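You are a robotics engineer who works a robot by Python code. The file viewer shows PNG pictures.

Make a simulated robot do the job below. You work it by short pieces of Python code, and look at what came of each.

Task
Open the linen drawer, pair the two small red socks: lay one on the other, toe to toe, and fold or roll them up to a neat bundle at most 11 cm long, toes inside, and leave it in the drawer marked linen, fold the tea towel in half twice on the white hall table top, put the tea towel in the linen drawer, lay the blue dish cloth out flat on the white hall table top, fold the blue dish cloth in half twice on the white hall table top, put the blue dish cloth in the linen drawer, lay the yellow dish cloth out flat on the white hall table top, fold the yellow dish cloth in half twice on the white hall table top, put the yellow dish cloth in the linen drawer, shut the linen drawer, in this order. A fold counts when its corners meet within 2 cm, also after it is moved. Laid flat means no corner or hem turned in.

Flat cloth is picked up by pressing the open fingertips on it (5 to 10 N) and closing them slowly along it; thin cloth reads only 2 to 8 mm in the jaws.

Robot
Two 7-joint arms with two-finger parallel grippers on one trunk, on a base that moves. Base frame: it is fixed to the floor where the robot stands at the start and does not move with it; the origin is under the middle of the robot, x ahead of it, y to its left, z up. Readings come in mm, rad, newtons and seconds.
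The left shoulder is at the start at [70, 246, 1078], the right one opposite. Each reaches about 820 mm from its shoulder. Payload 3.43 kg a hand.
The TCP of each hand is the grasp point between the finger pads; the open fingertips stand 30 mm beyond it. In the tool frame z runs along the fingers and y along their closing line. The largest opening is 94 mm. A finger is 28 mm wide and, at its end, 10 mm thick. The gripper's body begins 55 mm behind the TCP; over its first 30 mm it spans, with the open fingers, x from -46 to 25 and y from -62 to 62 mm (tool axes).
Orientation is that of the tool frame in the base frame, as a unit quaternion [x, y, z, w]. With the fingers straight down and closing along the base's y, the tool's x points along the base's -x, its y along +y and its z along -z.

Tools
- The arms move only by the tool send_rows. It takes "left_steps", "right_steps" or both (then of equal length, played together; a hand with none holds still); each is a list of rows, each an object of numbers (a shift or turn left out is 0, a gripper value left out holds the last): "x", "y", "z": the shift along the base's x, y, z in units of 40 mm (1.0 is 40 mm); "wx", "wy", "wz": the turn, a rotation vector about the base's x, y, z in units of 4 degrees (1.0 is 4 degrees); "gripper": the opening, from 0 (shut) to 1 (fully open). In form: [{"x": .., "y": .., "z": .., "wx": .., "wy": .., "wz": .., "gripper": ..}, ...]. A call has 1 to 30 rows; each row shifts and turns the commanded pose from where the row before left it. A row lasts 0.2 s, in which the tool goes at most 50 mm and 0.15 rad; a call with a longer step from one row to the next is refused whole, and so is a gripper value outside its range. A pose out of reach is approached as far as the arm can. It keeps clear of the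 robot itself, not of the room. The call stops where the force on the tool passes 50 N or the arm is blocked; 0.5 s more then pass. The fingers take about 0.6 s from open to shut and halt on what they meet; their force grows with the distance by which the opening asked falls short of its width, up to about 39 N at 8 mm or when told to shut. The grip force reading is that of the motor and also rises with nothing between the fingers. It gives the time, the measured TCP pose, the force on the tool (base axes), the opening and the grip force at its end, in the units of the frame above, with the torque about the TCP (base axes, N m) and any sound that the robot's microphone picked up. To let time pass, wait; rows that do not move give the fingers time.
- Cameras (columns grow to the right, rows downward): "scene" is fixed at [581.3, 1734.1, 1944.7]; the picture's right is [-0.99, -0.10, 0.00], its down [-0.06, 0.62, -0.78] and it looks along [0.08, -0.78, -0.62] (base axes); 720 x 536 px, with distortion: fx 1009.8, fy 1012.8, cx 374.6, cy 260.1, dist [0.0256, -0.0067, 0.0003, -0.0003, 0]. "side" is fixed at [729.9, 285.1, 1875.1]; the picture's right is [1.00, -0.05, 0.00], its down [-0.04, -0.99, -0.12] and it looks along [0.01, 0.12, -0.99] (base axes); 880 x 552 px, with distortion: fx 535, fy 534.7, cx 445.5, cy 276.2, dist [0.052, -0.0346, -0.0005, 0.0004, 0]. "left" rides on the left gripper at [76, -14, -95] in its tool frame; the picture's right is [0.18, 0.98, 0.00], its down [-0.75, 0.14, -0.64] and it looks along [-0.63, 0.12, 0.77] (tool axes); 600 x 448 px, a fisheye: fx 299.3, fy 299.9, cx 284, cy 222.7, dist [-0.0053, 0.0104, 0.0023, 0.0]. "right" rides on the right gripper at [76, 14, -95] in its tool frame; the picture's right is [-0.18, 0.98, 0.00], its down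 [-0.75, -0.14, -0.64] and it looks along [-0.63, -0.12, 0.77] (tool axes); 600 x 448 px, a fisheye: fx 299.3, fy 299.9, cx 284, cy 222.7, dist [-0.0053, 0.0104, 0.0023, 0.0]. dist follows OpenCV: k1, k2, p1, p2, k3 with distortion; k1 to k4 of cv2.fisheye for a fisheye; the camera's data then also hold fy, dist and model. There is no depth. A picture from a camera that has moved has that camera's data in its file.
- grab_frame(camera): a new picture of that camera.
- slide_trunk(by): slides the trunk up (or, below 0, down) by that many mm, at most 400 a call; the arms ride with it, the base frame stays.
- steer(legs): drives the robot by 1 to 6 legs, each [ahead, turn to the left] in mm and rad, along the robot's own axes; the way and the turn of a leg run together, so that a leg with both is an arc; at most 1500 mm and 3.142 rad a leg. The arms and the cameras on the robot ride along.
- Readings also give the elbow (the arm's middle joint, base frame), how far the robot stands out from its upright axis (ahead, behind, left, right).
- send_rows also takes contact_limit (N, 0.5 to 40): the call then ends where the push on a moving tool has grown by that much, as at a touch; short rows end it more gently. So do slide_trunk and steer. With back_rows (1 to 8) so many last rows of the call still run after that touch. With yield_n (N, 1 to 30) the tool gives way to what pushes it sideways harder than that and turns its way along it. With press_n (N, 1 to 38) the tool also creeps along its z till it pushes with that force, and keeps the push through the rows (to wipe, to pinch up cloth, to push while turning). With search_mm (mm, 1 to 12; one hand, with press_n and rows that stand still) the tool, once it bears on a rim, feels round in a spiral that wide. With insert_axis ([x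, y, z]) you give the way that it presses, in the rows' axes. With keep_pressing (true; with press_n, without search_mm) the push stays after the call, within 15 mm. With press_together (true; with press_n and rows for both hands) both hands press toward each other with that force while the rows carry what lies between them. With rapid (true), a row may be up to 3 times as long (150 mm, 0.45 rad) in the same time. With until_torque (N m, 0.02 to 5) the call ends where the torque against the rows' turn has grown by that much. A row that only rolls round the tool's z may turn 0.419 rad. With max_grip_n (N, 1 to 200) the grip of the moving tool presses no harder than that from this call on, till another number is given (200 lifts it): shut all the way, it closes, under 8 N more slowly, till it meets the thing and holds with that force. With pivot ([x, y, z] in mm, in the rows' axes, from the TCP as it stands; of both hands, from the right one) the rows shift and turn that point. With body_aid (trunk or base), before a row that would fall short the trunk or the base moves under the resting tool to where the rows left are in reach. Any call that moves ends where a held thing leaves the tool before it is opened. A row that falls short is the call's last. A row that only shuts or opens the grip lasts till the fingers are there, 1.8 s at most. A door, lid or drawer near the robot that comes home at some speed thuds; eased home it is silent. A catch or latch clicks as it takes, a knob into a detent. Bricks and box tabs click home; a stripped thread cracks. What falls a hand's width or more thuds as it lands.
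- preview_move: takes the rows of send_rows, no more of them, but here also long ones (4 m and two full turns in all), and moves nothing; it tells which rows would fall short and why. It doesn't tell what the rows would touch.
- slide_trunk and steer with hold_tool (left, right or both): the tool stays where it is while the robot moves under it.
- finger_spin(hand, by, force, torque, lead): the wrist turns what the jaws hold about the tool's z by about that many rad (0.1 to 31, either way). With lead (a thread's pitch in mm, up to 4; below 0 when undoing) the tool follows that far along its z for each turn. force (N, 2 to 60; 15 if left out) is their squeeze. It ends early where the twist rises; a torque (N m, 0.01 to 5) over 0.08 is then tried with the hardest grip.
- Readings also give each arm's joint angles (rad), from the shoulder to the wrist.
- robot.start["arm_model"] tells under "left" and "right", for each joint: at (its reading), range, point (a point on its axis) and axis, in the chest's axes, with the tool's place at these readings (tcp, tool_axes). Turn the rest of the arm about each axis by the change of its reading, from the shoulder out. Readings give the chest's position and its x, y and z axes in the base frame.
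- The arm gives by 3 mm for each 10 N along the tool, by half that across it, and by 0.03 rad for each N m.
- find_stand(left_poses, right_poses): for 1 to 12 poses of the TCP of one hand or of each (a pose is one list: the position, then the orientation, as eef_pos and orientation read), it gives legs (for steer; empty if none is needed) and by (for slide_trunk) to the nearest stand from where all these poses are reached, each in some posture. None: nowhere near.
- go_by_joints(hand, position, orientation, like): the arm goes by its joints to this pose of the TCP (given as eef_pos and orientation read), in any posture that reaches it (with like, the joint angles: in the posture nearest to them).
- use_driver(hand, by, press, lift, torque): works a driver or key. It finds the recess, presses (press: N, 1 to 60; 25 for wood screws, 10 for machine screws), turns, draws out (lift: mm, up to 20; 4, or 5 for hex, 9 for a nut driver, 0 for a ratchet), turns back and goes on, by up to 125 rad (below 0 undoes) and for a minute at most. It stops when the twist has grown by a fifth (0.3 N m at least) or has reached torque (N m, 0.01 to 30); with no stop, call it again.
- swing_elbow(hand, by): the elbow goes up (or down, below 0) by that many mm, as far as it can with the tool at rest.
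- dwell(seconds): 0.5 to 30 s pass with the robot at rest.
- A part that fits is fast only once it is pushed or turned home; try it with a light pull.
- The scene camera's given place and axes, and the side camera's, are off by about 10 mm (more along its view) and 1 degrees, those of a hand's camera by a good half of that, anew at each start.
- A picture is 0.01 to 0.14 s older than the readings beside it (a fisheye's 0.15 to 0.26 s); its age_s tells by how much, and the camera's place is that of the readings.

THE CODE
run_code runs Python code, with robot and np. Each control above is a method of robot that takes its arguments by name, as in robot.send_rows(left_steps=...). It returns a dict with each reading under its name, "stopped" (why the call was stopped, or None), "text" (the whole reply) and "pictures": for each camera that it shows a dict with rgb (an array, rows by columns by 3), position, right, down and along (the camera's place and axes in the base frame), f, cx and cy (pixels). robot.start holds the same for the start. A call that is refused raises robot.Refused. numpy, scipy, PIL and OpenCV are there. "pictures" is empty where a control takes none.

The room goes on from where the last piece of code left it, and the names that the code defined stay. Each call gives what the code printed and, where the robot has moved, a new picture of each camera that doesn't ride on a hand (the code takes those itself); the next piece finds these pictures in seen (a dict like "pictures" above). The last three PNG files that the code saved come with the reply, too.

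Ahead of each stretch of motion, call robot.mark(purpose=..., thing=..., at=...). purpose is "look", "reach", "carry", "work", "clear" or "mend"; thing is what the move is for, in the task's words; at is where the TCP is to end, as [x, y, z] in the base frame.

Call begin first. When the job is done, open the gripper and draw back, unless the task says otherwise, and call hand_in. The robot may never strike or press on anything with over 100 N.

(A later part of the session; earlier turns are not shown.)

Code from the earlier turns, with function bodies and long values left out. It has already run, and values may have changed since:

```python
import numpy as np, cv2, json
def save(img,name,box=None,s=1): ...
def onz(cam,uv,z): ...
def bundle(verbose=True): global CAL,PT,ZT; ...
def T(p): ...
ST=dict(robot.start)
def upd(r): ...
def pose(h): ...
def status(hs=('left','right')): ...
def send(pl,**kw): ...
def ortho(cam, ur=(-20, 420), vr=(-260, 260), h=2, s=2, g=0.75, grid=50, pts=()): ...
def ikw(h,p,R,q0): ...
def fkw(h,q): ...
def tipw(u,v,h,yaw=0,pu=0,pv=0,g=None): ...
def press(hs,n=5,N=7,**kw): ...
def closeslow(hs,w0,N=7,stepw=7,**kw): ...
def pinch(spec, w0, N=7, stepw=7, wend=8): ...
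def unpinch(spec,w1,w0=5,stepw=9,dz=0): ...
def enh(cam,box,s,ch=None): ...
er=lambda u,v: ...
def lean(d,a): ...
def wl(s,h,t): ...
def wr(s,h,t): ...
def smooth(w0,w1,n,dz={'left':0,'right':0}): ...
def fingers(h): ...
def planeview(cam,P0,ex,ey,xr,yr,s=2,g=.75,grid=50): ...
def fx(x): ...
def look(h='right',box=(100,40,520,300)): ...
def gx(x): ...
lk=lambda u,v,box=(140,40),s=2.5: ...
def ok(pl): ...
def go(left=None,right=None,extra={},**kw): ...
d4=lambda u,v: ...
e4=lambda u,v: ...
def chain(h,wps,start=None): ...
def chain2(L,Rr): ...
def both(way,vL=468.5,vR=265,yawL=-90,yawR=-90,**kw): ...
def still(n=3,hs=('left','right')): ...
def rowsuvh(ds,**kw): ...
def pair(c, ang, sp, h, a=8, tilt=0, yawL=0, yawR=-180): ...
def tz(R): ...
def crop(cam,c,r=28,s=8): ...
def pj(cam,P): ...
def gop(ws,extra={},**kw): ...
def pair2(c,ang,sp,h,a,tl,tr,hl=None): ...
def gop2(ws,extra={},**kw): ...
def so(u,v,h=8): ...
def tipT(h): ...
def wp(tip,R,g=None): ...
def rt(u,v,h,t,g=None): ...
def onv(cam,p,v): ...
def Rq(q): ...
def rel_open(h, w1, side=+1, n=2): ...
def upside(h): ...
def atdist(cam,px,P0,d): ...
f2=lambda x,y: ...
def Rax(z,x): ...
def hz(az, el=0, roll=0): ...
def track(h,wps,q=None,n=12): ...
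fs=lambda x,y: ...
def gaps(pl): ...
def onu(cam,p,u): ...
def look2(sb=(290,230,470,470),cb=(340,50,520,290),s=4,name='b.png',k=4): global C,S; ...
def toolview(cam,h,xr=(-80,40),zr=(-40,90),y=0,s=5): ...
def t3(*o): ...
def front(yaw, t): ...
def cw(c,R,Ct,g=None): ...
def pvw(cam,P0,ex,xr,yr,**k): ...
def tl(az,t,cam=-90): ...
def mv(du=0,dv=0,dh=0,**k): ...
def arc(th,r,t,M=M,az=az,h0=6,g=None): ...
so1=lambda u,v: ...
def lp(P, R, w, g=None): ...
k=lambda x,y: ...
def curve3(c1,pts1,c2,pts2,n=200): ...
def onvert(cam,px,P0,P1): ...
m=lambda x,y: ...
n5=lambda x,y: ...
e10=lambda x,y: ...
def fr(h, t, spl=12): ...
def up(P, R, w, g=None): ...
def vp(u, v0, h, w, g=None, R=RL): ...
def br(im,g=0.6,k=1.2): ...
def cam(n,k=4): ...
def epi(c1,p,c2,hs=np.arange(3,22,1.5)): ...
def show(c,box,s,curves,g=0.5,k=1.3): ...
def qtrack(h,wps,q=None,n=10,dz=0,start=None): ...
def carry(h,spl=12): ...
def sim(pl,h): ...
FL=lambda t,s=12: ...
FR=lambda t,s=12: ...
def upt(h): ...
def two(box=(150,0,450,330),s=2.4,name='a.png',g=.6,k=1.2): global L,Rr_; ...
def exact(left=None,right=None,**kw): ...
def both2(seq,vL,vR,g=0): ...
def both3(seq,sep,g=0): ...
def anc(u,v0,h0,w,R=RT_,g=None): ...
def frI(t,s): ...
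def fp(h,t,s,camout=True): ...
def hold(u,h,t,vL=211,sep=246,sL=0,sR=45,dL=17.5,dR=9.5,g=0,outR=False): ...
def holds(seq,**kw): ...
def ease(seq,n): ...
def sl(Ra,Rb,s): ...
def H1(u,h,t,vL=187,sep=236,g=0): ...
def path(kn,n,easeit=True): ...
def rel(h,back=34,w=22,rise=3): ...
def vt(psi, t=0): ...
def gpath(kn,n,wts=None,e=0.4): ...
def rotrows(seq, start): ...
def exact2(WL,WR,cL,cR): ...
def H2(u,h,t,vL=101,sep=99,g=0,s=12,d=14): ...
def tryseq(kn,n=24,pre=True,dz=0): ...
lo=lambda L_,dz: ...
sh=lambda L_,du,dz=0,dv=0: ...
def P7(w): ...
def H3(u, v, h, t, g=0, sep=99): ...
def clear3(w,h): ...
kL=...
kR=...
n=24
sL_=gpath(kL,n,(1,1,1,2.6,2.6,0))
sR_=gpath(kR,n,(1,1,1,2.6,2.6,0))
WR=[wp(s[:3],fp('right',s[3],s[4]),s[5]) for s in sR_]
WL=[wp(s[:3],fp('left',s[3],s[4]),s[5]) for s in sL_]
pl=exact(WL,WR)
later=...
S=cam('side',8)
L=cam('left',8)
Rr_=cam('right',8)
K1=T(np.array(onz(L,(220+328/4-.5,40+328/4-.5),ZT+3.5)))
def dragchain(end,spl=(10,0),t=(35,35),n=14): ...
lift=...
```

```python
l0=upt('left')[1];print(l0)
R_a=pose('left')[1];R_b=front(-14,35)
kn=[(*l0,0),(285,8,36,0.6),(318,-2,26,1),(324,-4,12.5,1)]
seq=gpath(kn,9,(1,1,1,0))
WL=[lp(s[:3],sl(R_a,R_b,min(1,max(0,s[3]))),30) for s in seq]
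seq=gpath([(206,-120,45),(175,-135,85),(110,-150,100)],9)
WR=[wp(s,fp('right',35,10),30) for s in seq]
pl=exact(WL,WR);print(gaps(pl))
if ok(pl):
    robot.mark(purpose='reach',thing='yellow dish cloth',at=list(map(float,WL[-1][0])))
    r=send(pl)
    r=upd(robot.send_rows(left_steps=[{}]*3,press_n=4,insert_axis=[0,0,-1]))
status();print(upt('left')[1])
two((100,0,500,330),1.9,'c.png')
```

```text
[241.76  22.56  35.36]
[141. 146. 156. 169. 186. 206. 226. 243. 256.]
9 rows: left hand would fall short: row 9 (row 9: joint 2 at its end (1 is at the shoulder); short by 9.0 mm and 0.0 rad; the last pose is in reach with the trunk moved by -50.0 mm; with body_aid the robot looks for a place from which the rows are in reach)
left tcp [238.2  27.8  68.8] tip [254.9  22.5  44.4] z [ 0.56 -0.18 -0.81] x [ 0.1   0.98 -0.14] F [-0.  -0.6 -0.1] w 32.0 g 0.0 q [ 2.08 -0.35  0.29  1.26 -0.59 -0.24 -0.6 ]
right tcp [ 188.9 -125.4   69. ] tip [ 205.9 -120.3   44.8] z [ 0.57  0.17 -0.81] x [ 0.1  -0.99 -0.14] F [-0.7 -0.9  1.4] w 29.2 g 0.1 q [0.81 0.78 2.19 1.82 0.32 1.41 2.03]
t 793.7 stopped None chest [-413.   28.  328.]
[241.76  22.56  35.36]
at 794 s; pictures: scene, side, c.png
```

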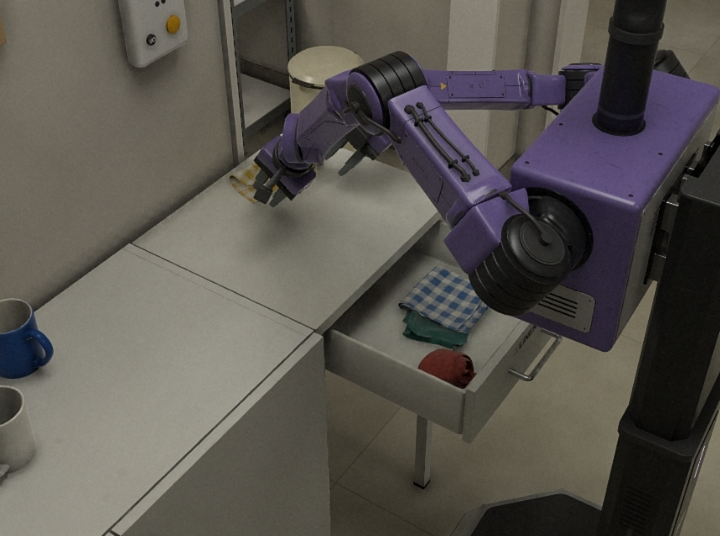

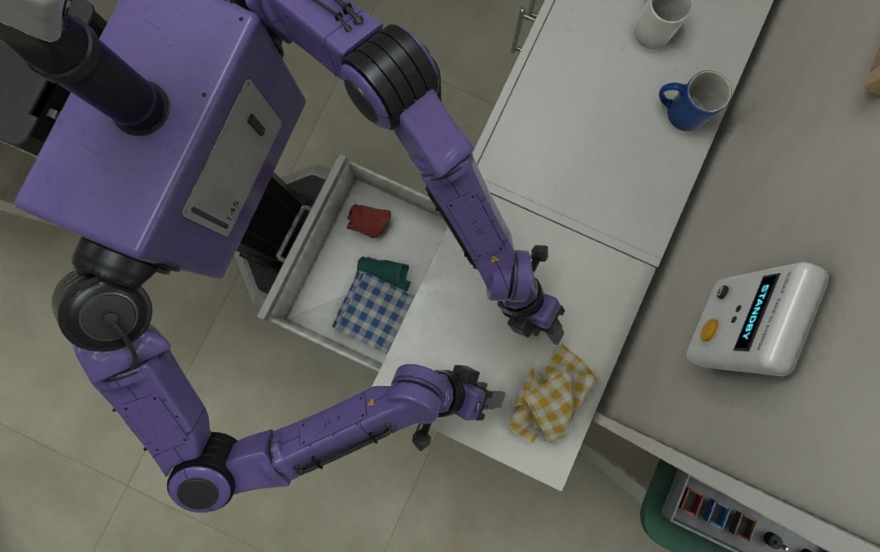

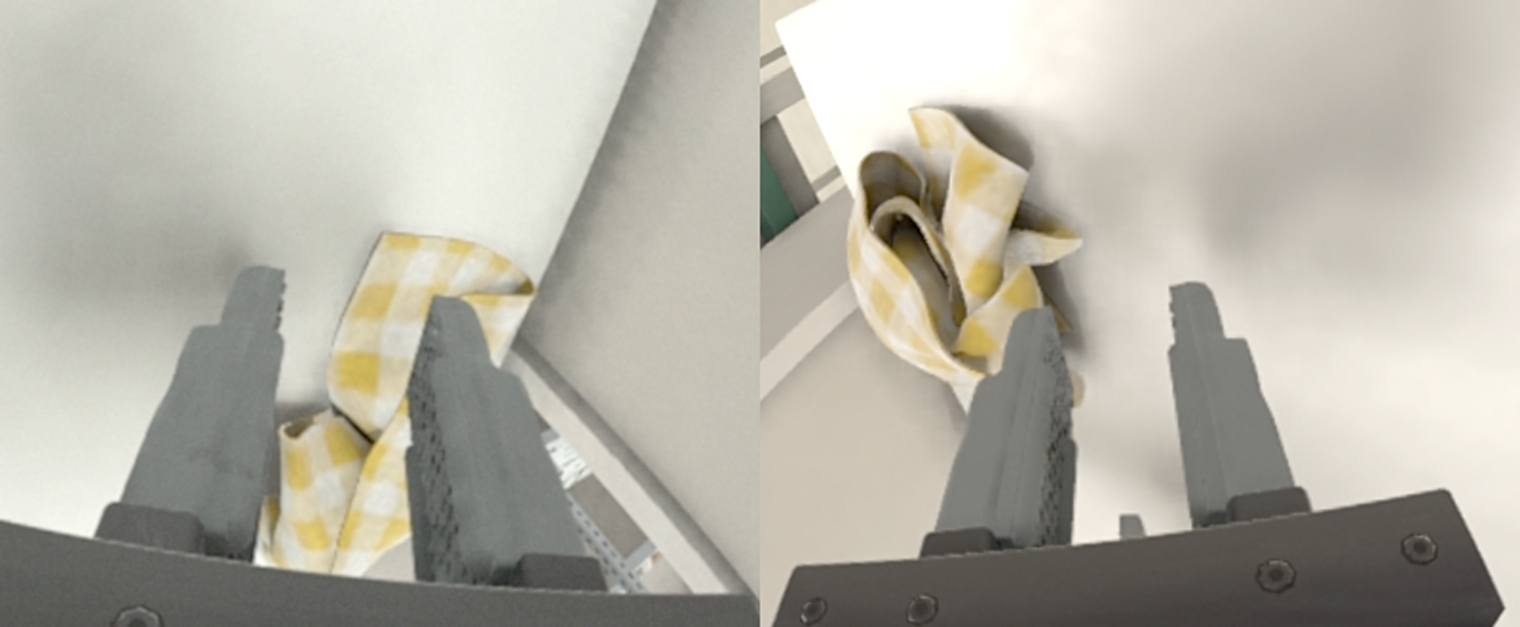

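```python
robot.mark(purpose='reach',thing='yellow dish cloth',at=list(map(float,WL[-1][0])))
r=upd(robot.swing_elbow(hand='left',by=-90));status();print(T(np.array(ST['left_elbow'])))
pl=exact(WL,WR)
if ok(pl):
    r=send(pl)
    r=upd(robot.send_rows(left_steps=[{}]*3,press_n=4,insert_axis=[0,0,-1]))
status();print(upt('left')[1])
two((100,0,500,330),1.9,'c.png')
```

```text
left tcp [237.8  27.5  69.3] tip [254.6  22.2  44.9] z [ 0.56 -0.17 -0.81] x [ 0.1   0.98 -0.14] F [ 0.9 -0.7 -0.9] w 32.0 g 0.0 q [ 1.68  0.15  1.08  1.26 -1.66 -0.87 -0.06]
right tcp [ 188.7 -125.5   69. ] tip [ 205.8 -120.4   44.8] z [ 0.57  0.17 -0.8 ] x [ 0.1  -0.99 -0.14] F [-0.2 -0.9  1.6] w 29.2 g 0.2 q [0.81 0.78 2.19 1.82 0.32 1.4  2.03]
t 795.6 stopped None chest [-413.   28.  329.]
[-63.49 304.25 348.07]
9 rows: left hand would fall short: row 9 (row 9: the arm is stretched; short by 8.0 mm and 0.0 rad; the last pose is in reach with the trunk moved by -50.0 mm; with body_aid the robot looks for a place from which the rows are in reach)
left tcp [237.8  27.5  69.3] tip [254.6  22.2  44.9] z [ 0.56 -0.17 -0.81] x [ 0.1   0.98 -0.14] F [ 0.9 -0.7 -0.9] w 32.0 g 0.0 q [ 1.68  0.15  1.08  1.26 -1.66 -0.87 -0.06]
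right tcp [ 188.7 -125.5   69. ] tip [ 205.8 -120.4   44.8] z [ 0.57  0.17 -0.8 ] x [ 0.1  -0.99 -0.14] F [-0.2 -0.9  1.6] w 29.2 g 0.2 q [0.81 0.78 2.19 1.82 0.32 1.4  2.03]
t 795.6 stopped None chest [-413.   28.  329.]
[241.4   22.29  35.85]
at 796 s; pictures: scene, side, c.png
```

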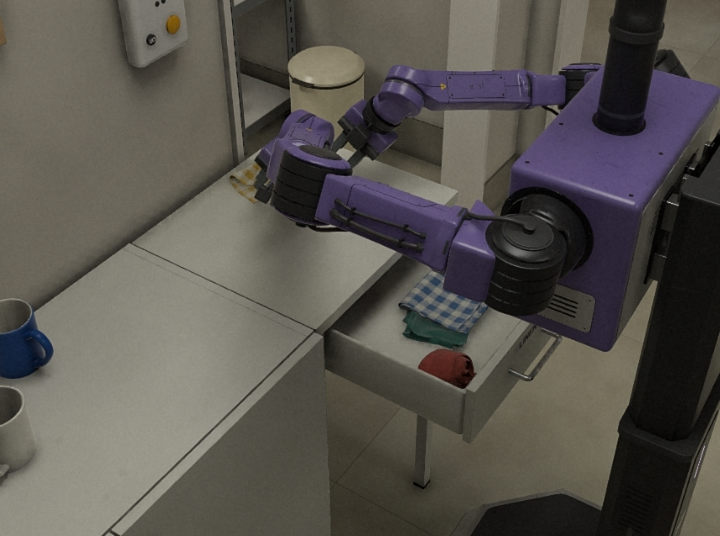

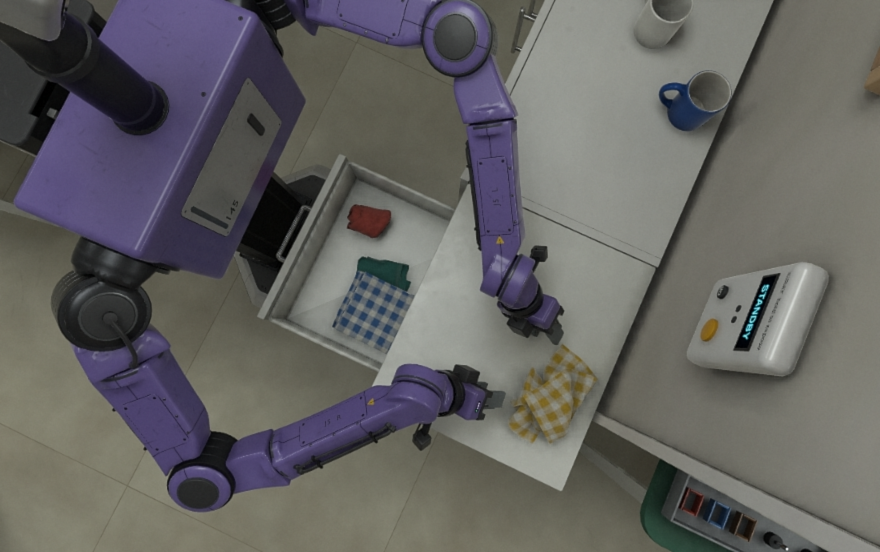

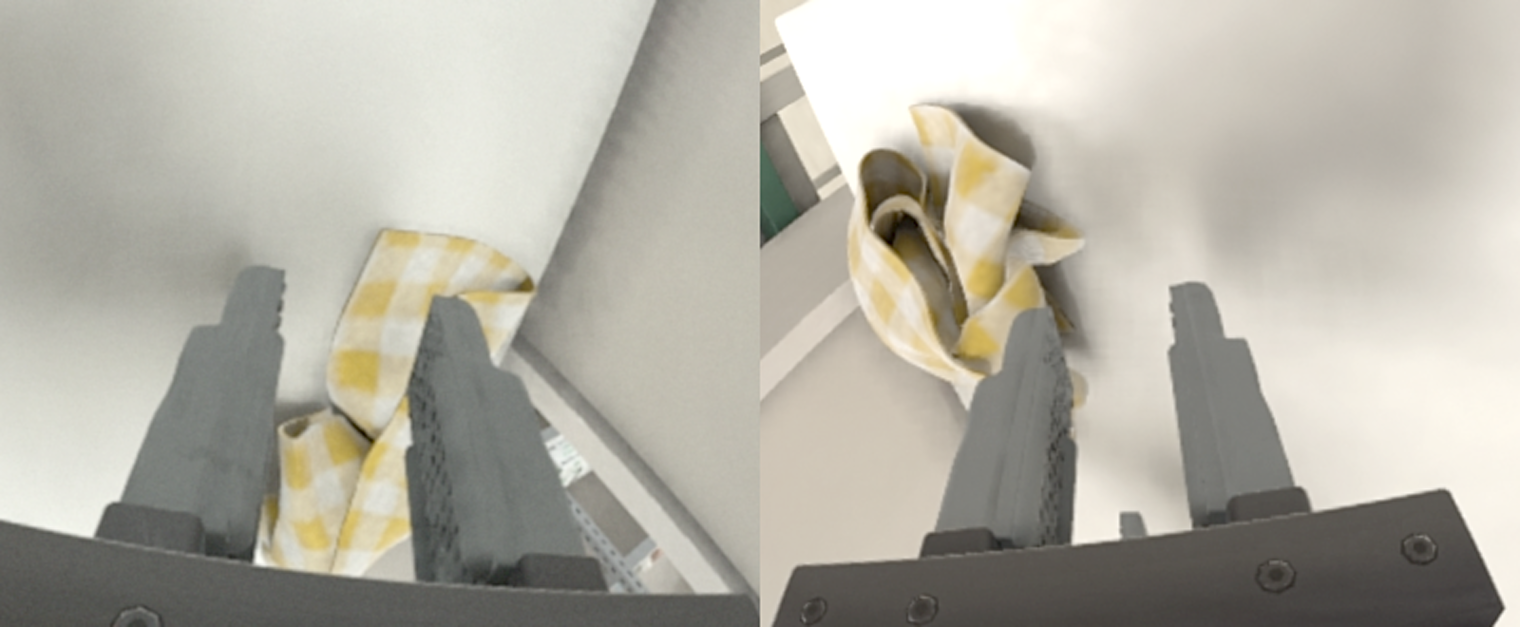

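```python
l0=upt('left')[1];R_a=pose('left')[1];R_b=front(-17,46)
kn=[(*l0,0),(285,8,36,0.65),(317,-2,27,1),(322,-4,14,1)]
seq=gpath(kn,9,(1,1,1,0))
WL=[lp(s[:3],sl(R_a,R_b,min(1,max(0,s[3]))),28) for s in seq]
pl=exact(WL,WR)
if ok(pl):
    r=send(pl)
    r=upd(robot.send_rows(left_steps=[{}]*3,press_n=4,insert_axis=[0,0,-1]))
status();print(upt('left')[1])
two((100,0,500,330),1.9,'c.png')
```

```text
left tcp [310.3  -0.7  42.7] tip [331.  -7.  22.] z [ 0.69 -0.21 -0.69] x [ 0.29  0.96 -0.  ] F [0.9 0.4 6.1] w 27.4 g 0.0 q [ 1.5  -0.1   1.03  0.75 -1.75 -0.61 -0.45]
right tcp [  92.  -155.3  125.1] tip [ 109.  -150.   100.9] z [ 0.57  0.18 -0.8 ] x [ 0.1  -0.98 -0.14] F [ 0.5 -0.5  1. ] w 29.2 g 0.0 q [0.85 1.13 2.16 2.25 0.44 1.46 2.19]
t 798.9 stopped None chest [-414.   28.  329.]
[321.99  -4.28  12.05]
at 799 s; pictures: scene, side, c.png
```

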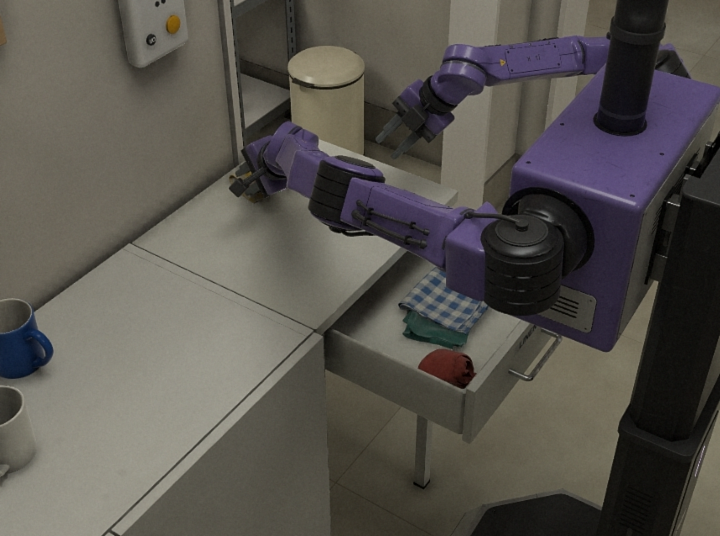

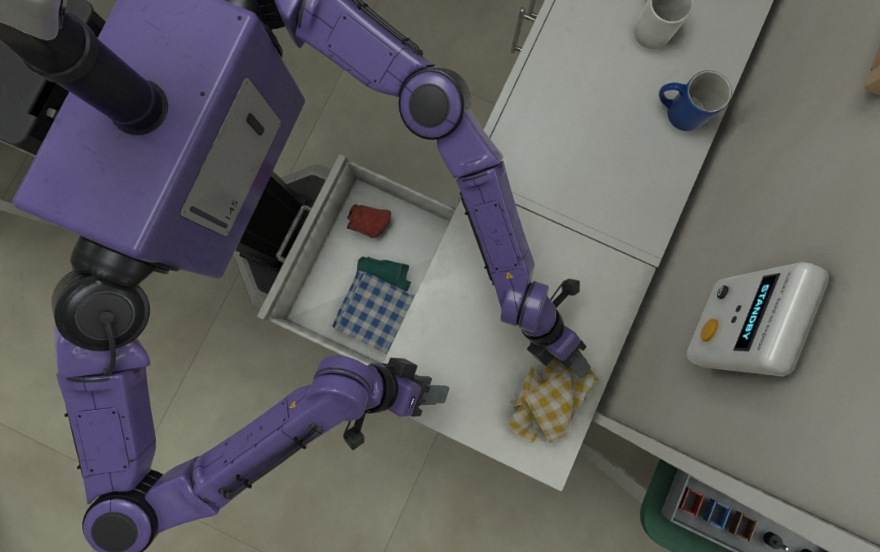

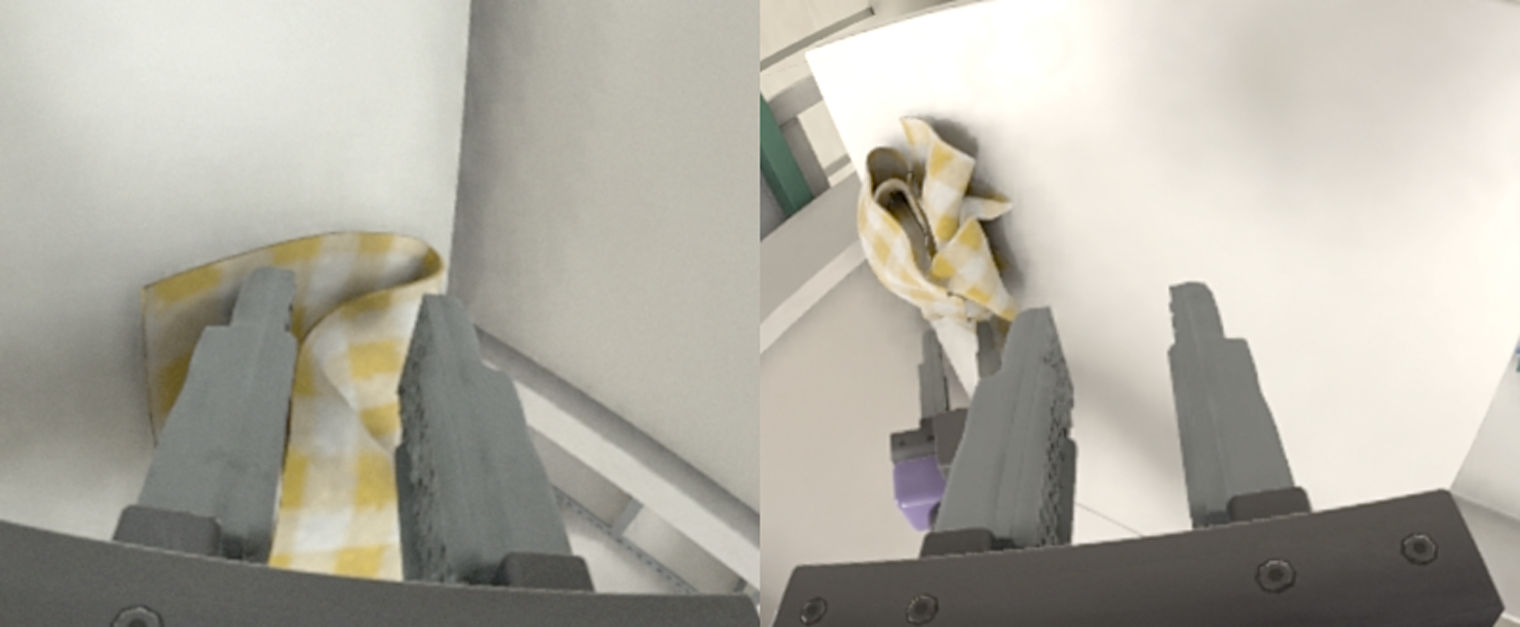

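```python
def dragW(kn,n,t=46,h=None,w=27.4,e=0.4,hand='left'):
    h=upt(hand)[1][2] if h is None else h
    return [lp((u,v,h),hz(y,90-t,-90 if hand=='left' else 90),w,None) for u,v,y in gpath(kn,n,(1,1,2),e)]
def norows(pl):
    for k in pl:
        for r_ in pl[k]: r_.pop('gripper',None)
    return pl
l0=upt('left')[1]
WL=dragW([(l0[0],l0[1],-17),(250,42,-14),(165,95,-10)],14)
pl=norows(exact(WL))
print(pl['left_steps'][:2])
if ok(pl):
    robot.mark(purpose='work',thing='yellow dish cloth',at=list(map(float,WL[-1][0])))
    r=send(pl,press_n=4,insert_axis=[0,0,-1])
status();print(upt('left')[1])
S=cam('side',6)
save(ortho(S,(60,400),(-200,200),10,3,g=.7),'a.png')
two((100,0,500,330),1.9,'c.png')
```

```text
[{'x': -0.10703410934434884, 'y': 0.18904892638976065, 'z': 0.002015214146669564, 'wx': 0.07353854627009529, 'wy': 0.060885419957081306, 'wz': 0.03224007719040935}, {'x': -0.13386841400913738, 'y': 0.23142203980707166, 'z': 0.0, 'wx': -1.7141790337775781e-15, 'wy': -9.58504982951597e-16, 'wz': 0.08991560088430549}]
left tcp [153.4  96.6  43.2] tip [174.6  92.7  22.3] z [ 0.71 -0.13 -0.69] x [ 0.18  0.98 -0.  ] F [ 2.8 -1.6  5. ] w 27.4 g 0.1 q [ 1.78  0.4   0.9   1.82 -2.28 -1.    0.49]
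right tcp [  92.3 -155.6  124.8] tip [ 109.4 -150.3  100.6] z [ 0.57  0.18 -0.8 ] x [ 0.1  -0.98 -0.14] F [ 0.4 -0.1  0.9] w 29.2 g 0.1 q [0.85 1.13 2.16 2.25 0.44 1.46 2.19]
t 802.3 stopped None chest [-414.   28.  329.]
[165.23  94.35  12.47]
at 802 s; pictures: scene, side, a.png, c.png
```

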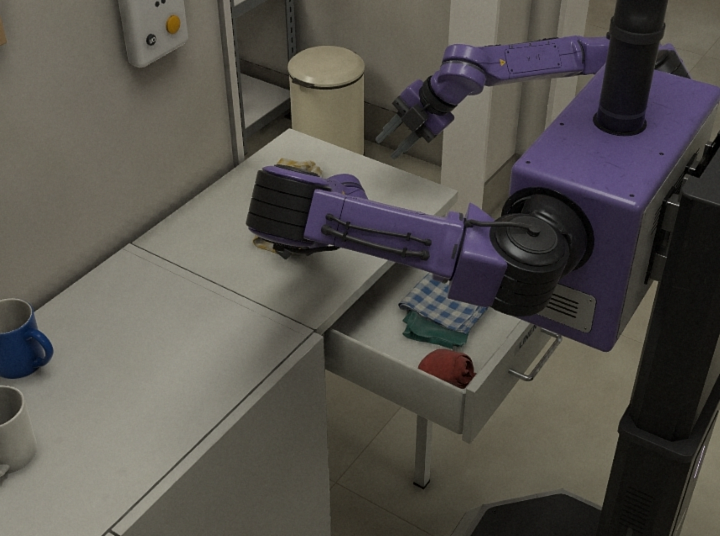

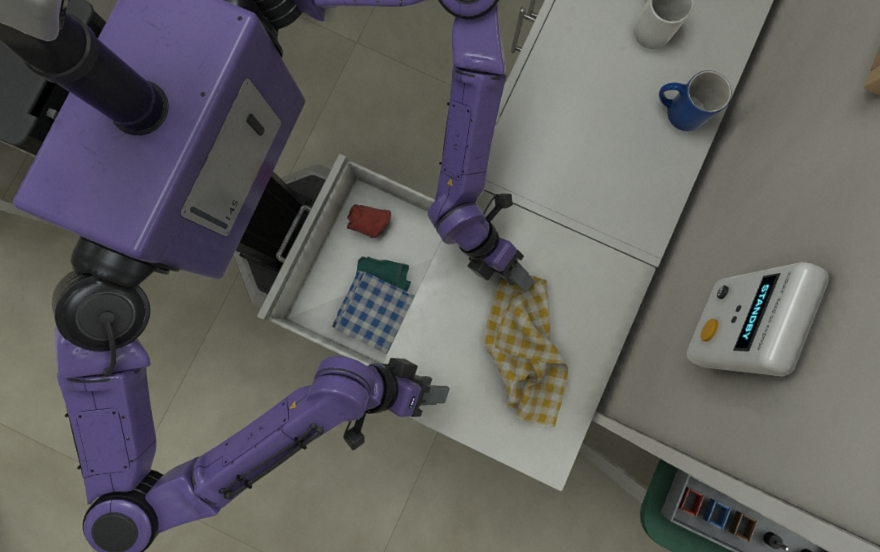

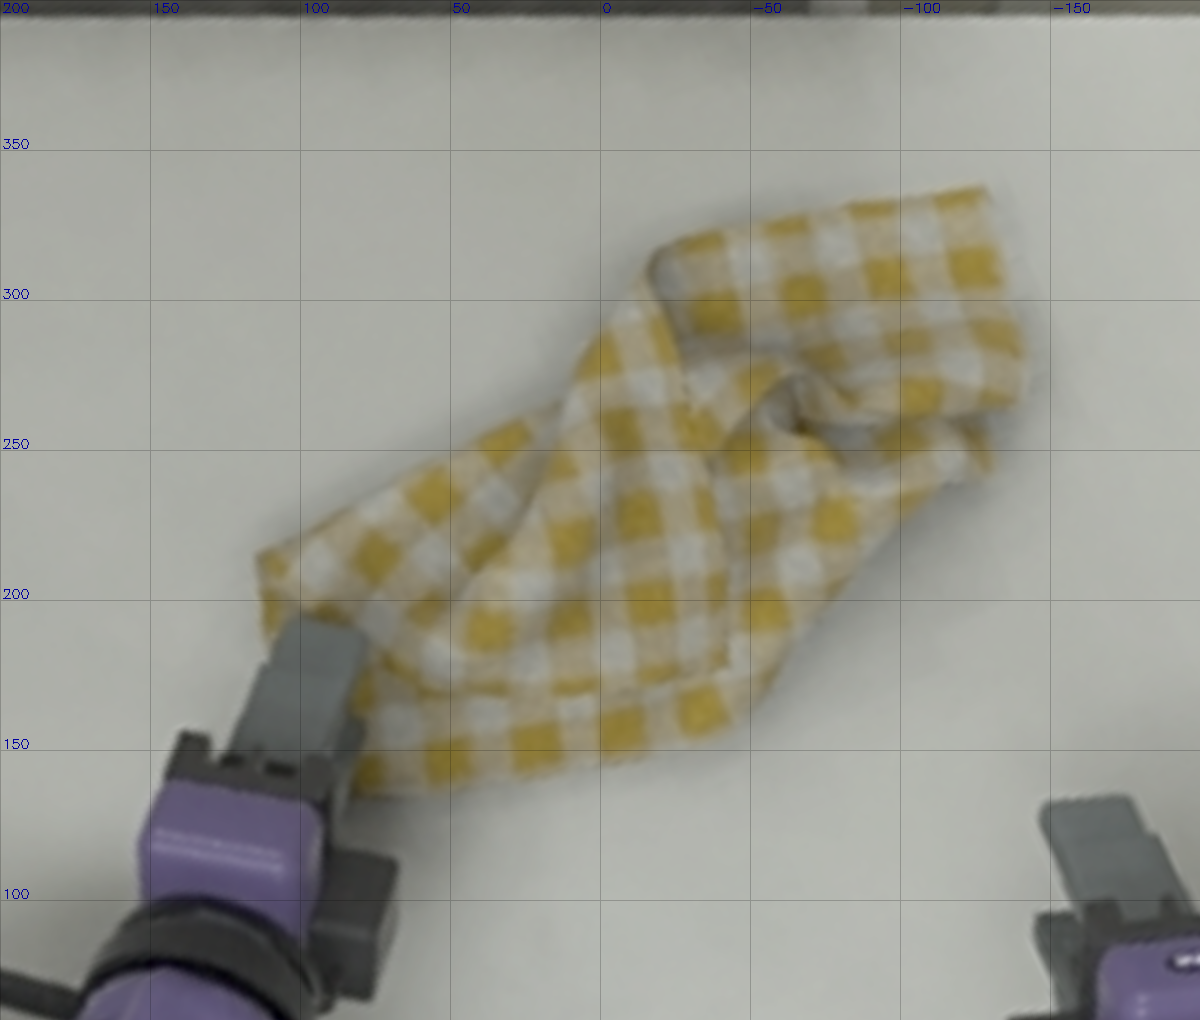

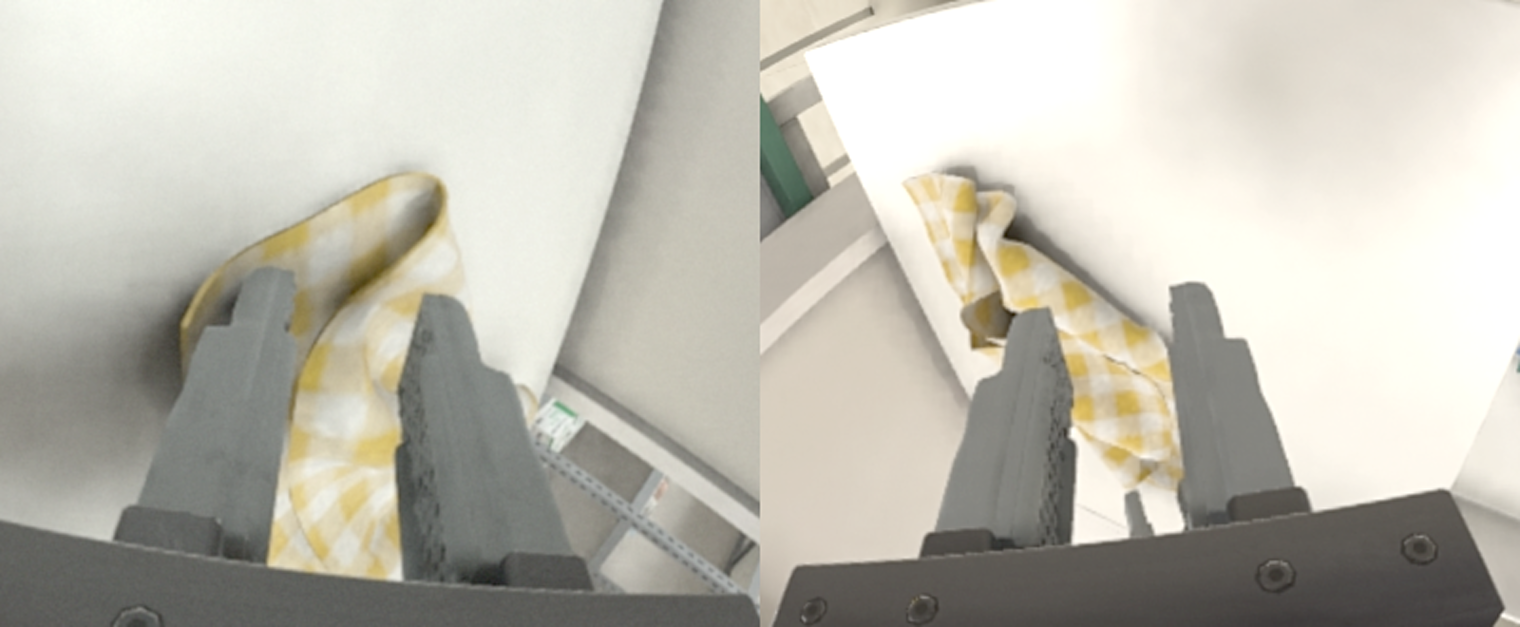

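```python
l0=upt('left')[1]
WL=dragW([(l0[0],l0[1],-10),(100,112,-2),(40,112,7),(10,108,11)],14)
pl=norows(exact(WL))
if ok(pl):
    robot.mark(purpose='work',thing='yellow dish cloth',at=list(map(float,WL[-1][0])))
    r=send(pl,press_n=4,insert_axis=[0,0,-1])
status();print(upt('left')[1])
S=cam('side',6)
save(ortho(S,(-60,340),(-200,200),6,2.7,g=.7),'a.png')
two((100,0,500,330),1.9,'c.png')
```

```text
left tcp [ -1.5 106.3  43.2] tip [ 19.6 110.6  22.3] z [ 0.7   0.14 -0.7 ] x [-0.19  0.98  0.  ] F [2.  0.  5.1] w 27.4 g 0.1 q [ 1.77  0.29  0.91  2.23 -1.91 -1.8   1.32]
right tcp [  92.6 -155.4  124.8] tip [ 109.6 -150.2  100.6] z [ 0.57  0.18 -0.81] x [ 0.1  -0.98 -0.14] F [ 0.5 -0.4  1.3] w 29.2 g 0.1 q [0.85 1.13 2.16 2.25 0.44 1.46 2.19]
t 806.0 stopped None chest [-413.   28.  329.]
[ 10.29 108.76  12.46]
at 806 s; pictures: scene, side, a.png, c.png
```

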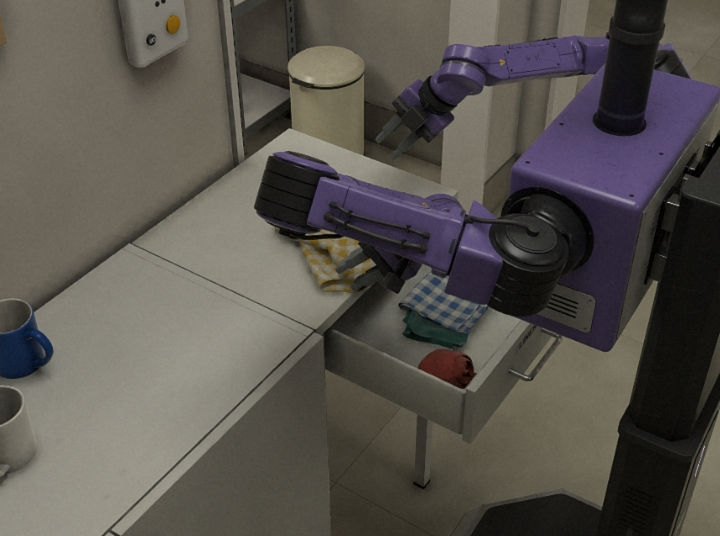

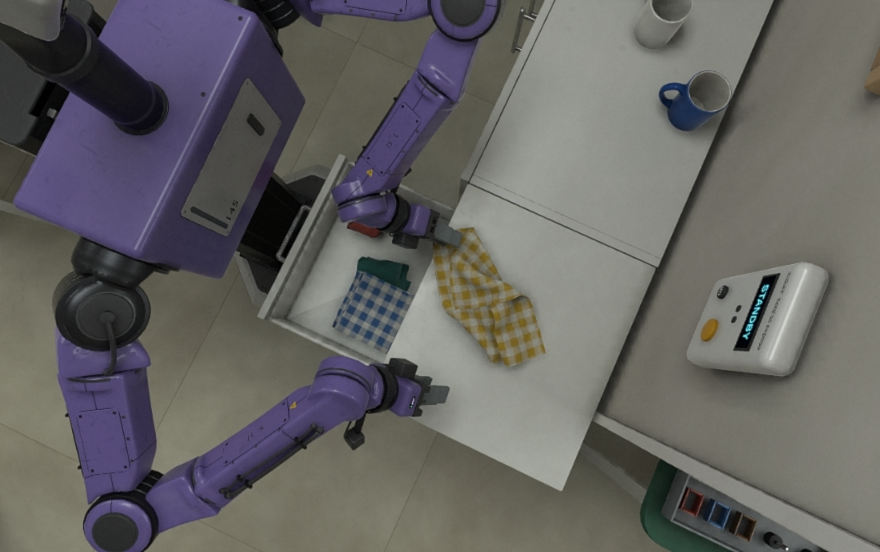

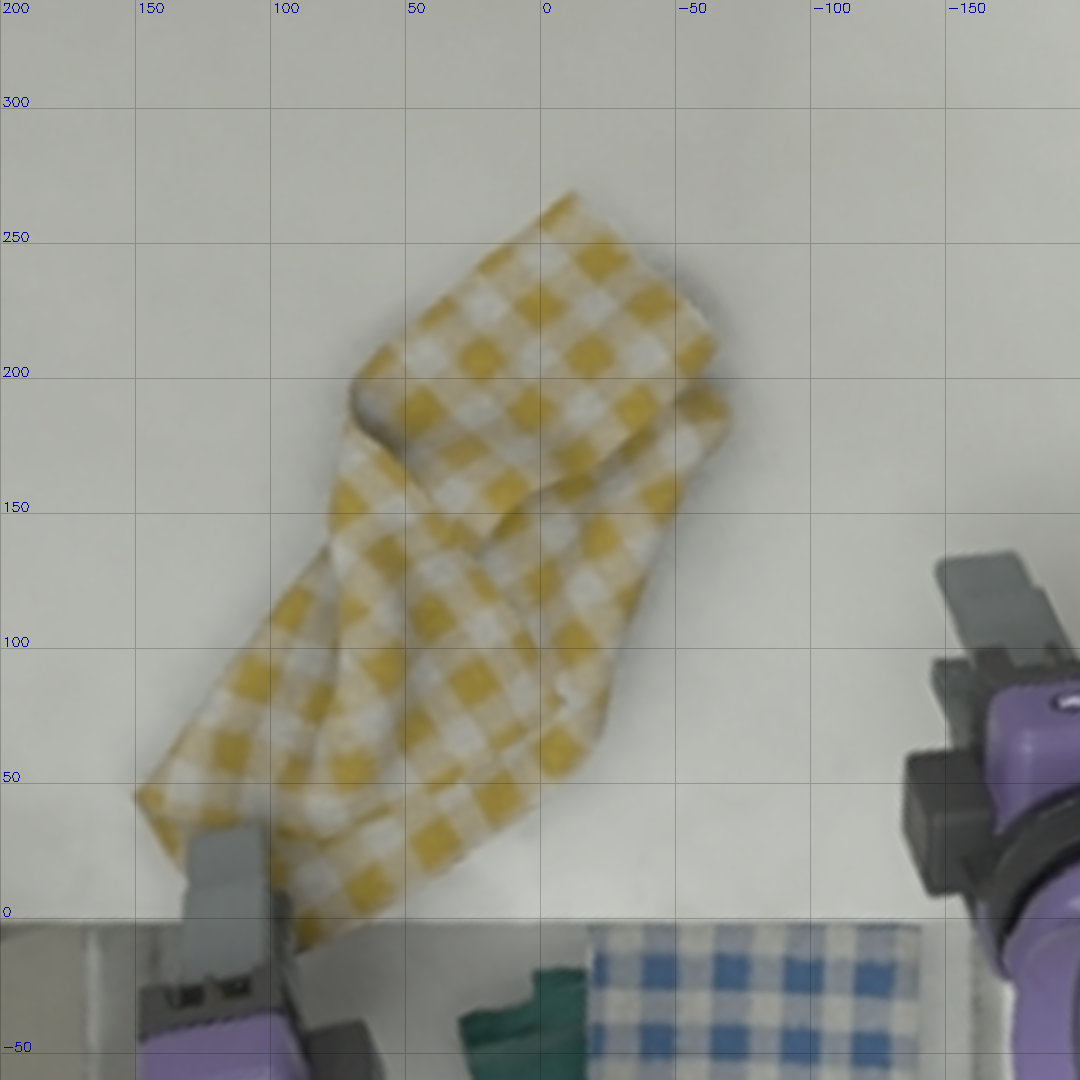

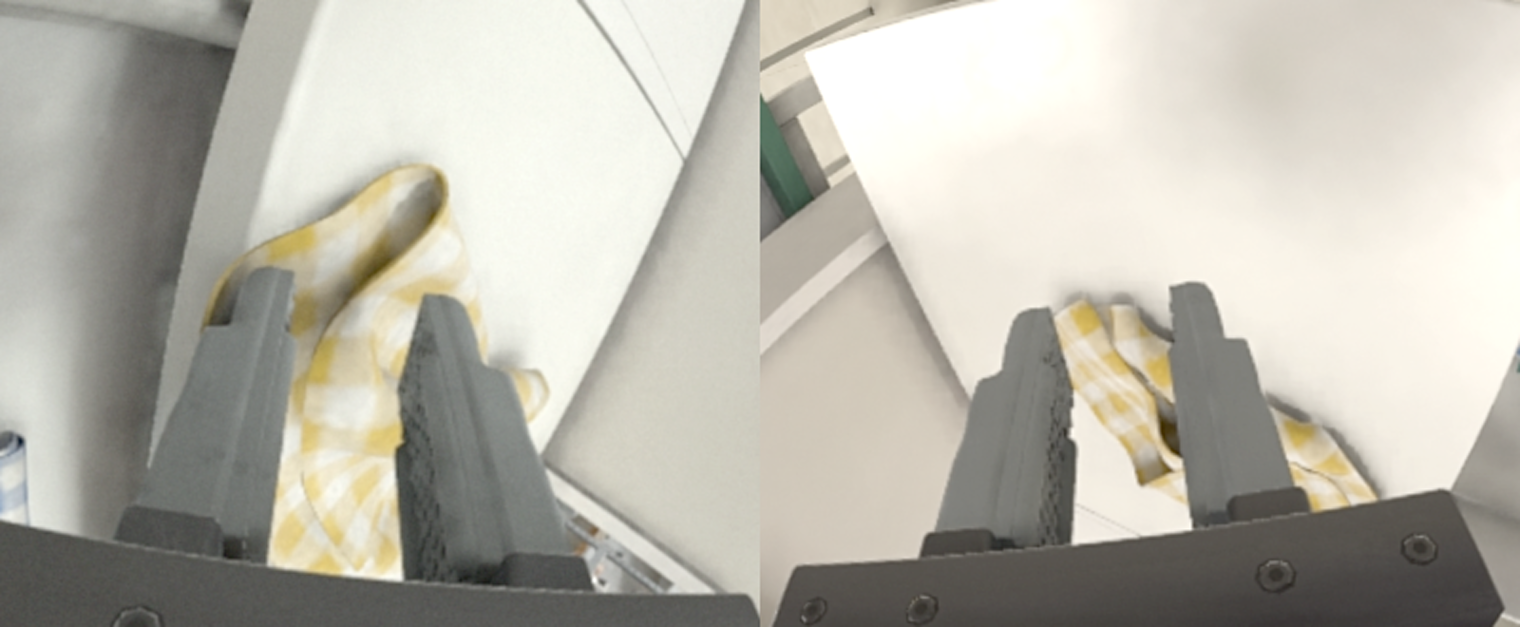

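```python
p0=T(pose('left')[0]+30*pose('left')[1][:,2]);R_a=pose('left')[1];R_b=fp('left',76,12)
kn=[(*p0,0),(17,110.5,40,0.08),(-8,111,50,0.4),(-35,112,36,0.75),(-41,112,16,0.95),(-35,111,4.5,1)]
seq=gpath(kn,13,(1,1,1,90))
WL=[wp(s[:3],sl(R_a,R_b,min(1,max(0,s[3]))),30) for s in seq]
cL=(pose('left')[0]-np.array([0,0,1.2]),R_a)
pl=exact2(WL,None,cL,None)
if ok(pl):
    robot.mark(purpose='reach',thing='yellow dish cloth',at=list(map(float,WL[-1][0])))
    r=send(pl)
status();print(upt('left'))
S=cam('side',8)
save(ortho(S,(-80,100),(20,200),4,5,g=.7,grid=10),'a.png')
L=cam('left');save(br(L['rgb']),'c.png',box=(180,40,420,300),s=4)
```

```text
left tcp [-64.1 117.4  11.8] tip [-35.6 111.    4.6] z [ 0.95 -0.21 -0.24] x [ 0.2   0.98 -0.06] F [2.7 0.4 0.2] w 30.6 g 0.1 q [ 1.54  0.16  0.48  2.29 -2.48 -2.43  1.89]
right tcp [  92.9 -155.4  124.5] tip [ 109.9 -150.1  100.3] z [ 0.57  0.17 -0.81] x [ 0.1  -0.98 -0.14] F [ 0.1 -0.5  1.5] w 29.2 g 0.1 q [0.85 1.13 2.16 2.25 0.44 1.46 2.19]
t 809.0 stopped None chest [-413.   28.  328.]
(array([-31.9 , 111.09,  19.44]), array([-39.39, 110.98, -10.23]))
at 809 s; pictures: scene, side, a.png, c.png
```

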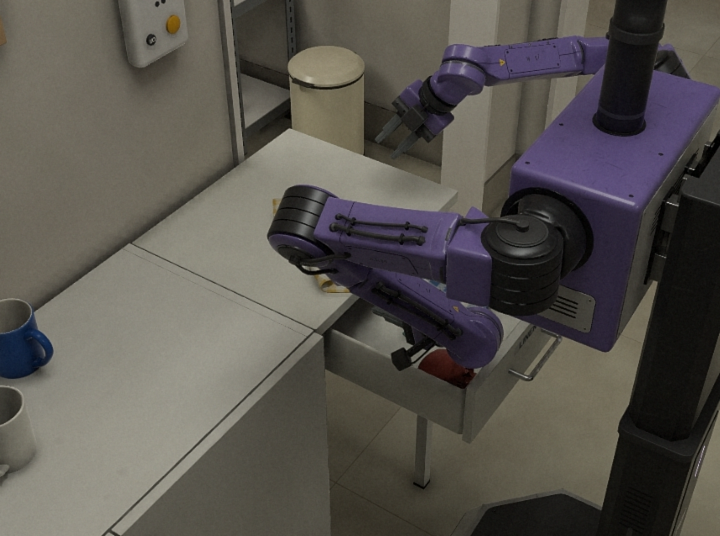

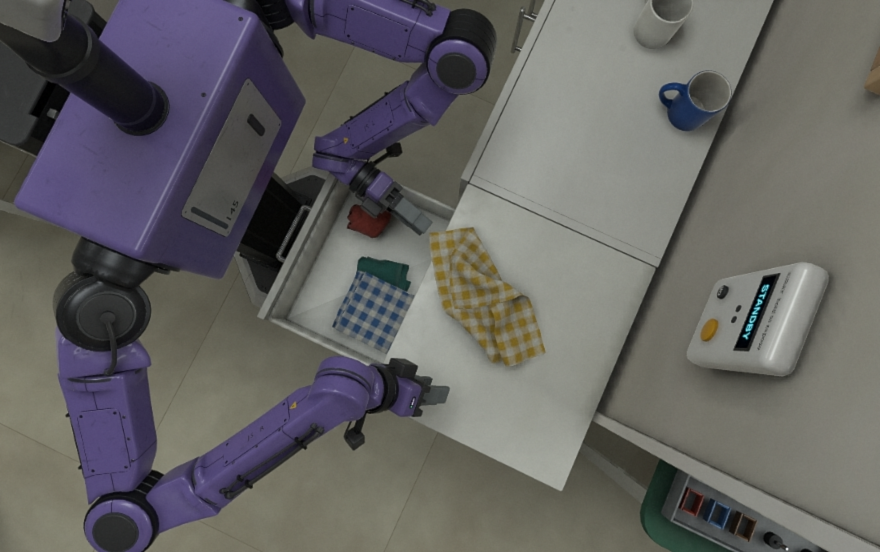

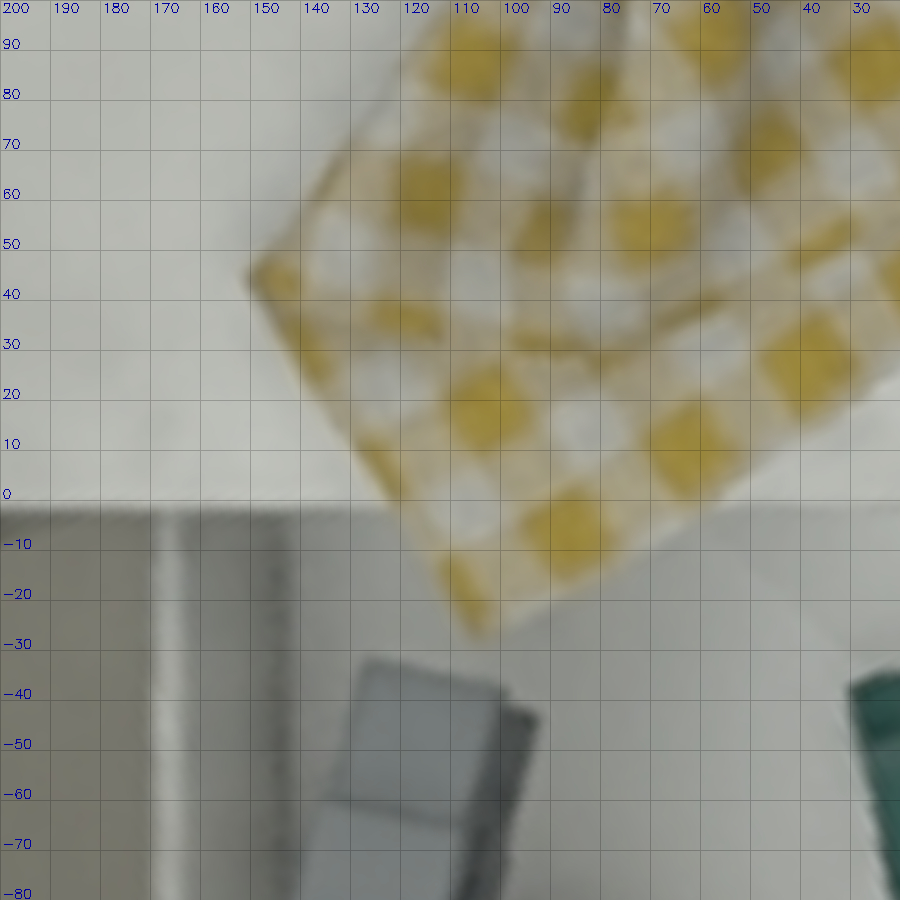

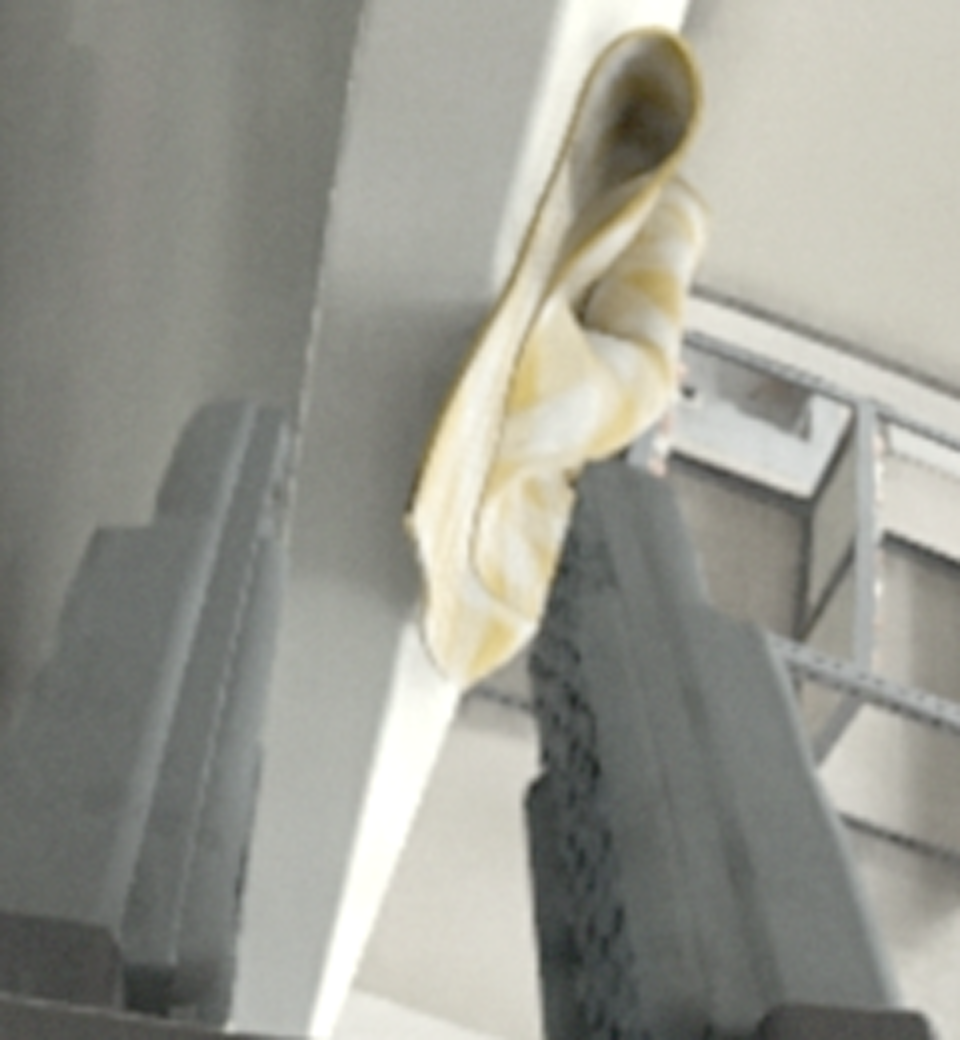

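```python
print(onv(L,(180+407/4-.5,40+522/4-.5),103.5))
seq=[(-31,107,4.5,10,30),(-24,103.5,4.3,7.5,30),(-15,101.5,4.2,5.5,29),(-8,100.5,4.2,5,25),(-5.2,100.2,4.3,5,18),(-4.8,100,4.4,5,10),(-4.6,100,4.5,5,3),(-4.5,100,4.6,5,0),(-4.5,100,4.7,5,0)]
WL=[wp((u,v,h),fp('left',76,s),g) for u,v,h,s,g in seq]
pl=exact(WL)
if ok(pl):
    robot.mark(purpose='reach',thing='yellow dish cloth',at=list(map(float,WL[-1][0])))
    r=send(pl)
cL=WL[-1]
status()
S=cam('side',8)
save(ortho(S,(-80,100),(20,200),4,5,g=.7,grid=10),'a.png')
L=cam('left');save(br(L['rgb']),'c.png',box=(180,40,420,300),s=3)
```

```text
[-25.2 103.5   1.5]
left tcp [-33.5 102.5  11.8] tip [-4.5 99.8  4.7] z [ 0.97 -0.09 -0.23] x [ 0.09  1.   -0.02] F [2.4 0.6 1.9] w 1.8 g 39.1 q [ 1.51  0.15  0.61  2.19 -2.35 -2.41  1.81]
right tcp [  92.8 -155.4  124.5] tip [ 109.8 -150.2  100.3] z [ 0.57  0.17 -0.81] x [ 0.1  -0.98 -0.14] F [ 0.5 -0.7  1.4] w 29.2 g 0.0 q [0.85 1.13 2.16 2.25 0.44 1.46 2.19]
t 811.2 stopped None chest [-413.   28.  328.]
at 811 s; pictures: scene, side, a.png, c.png
```

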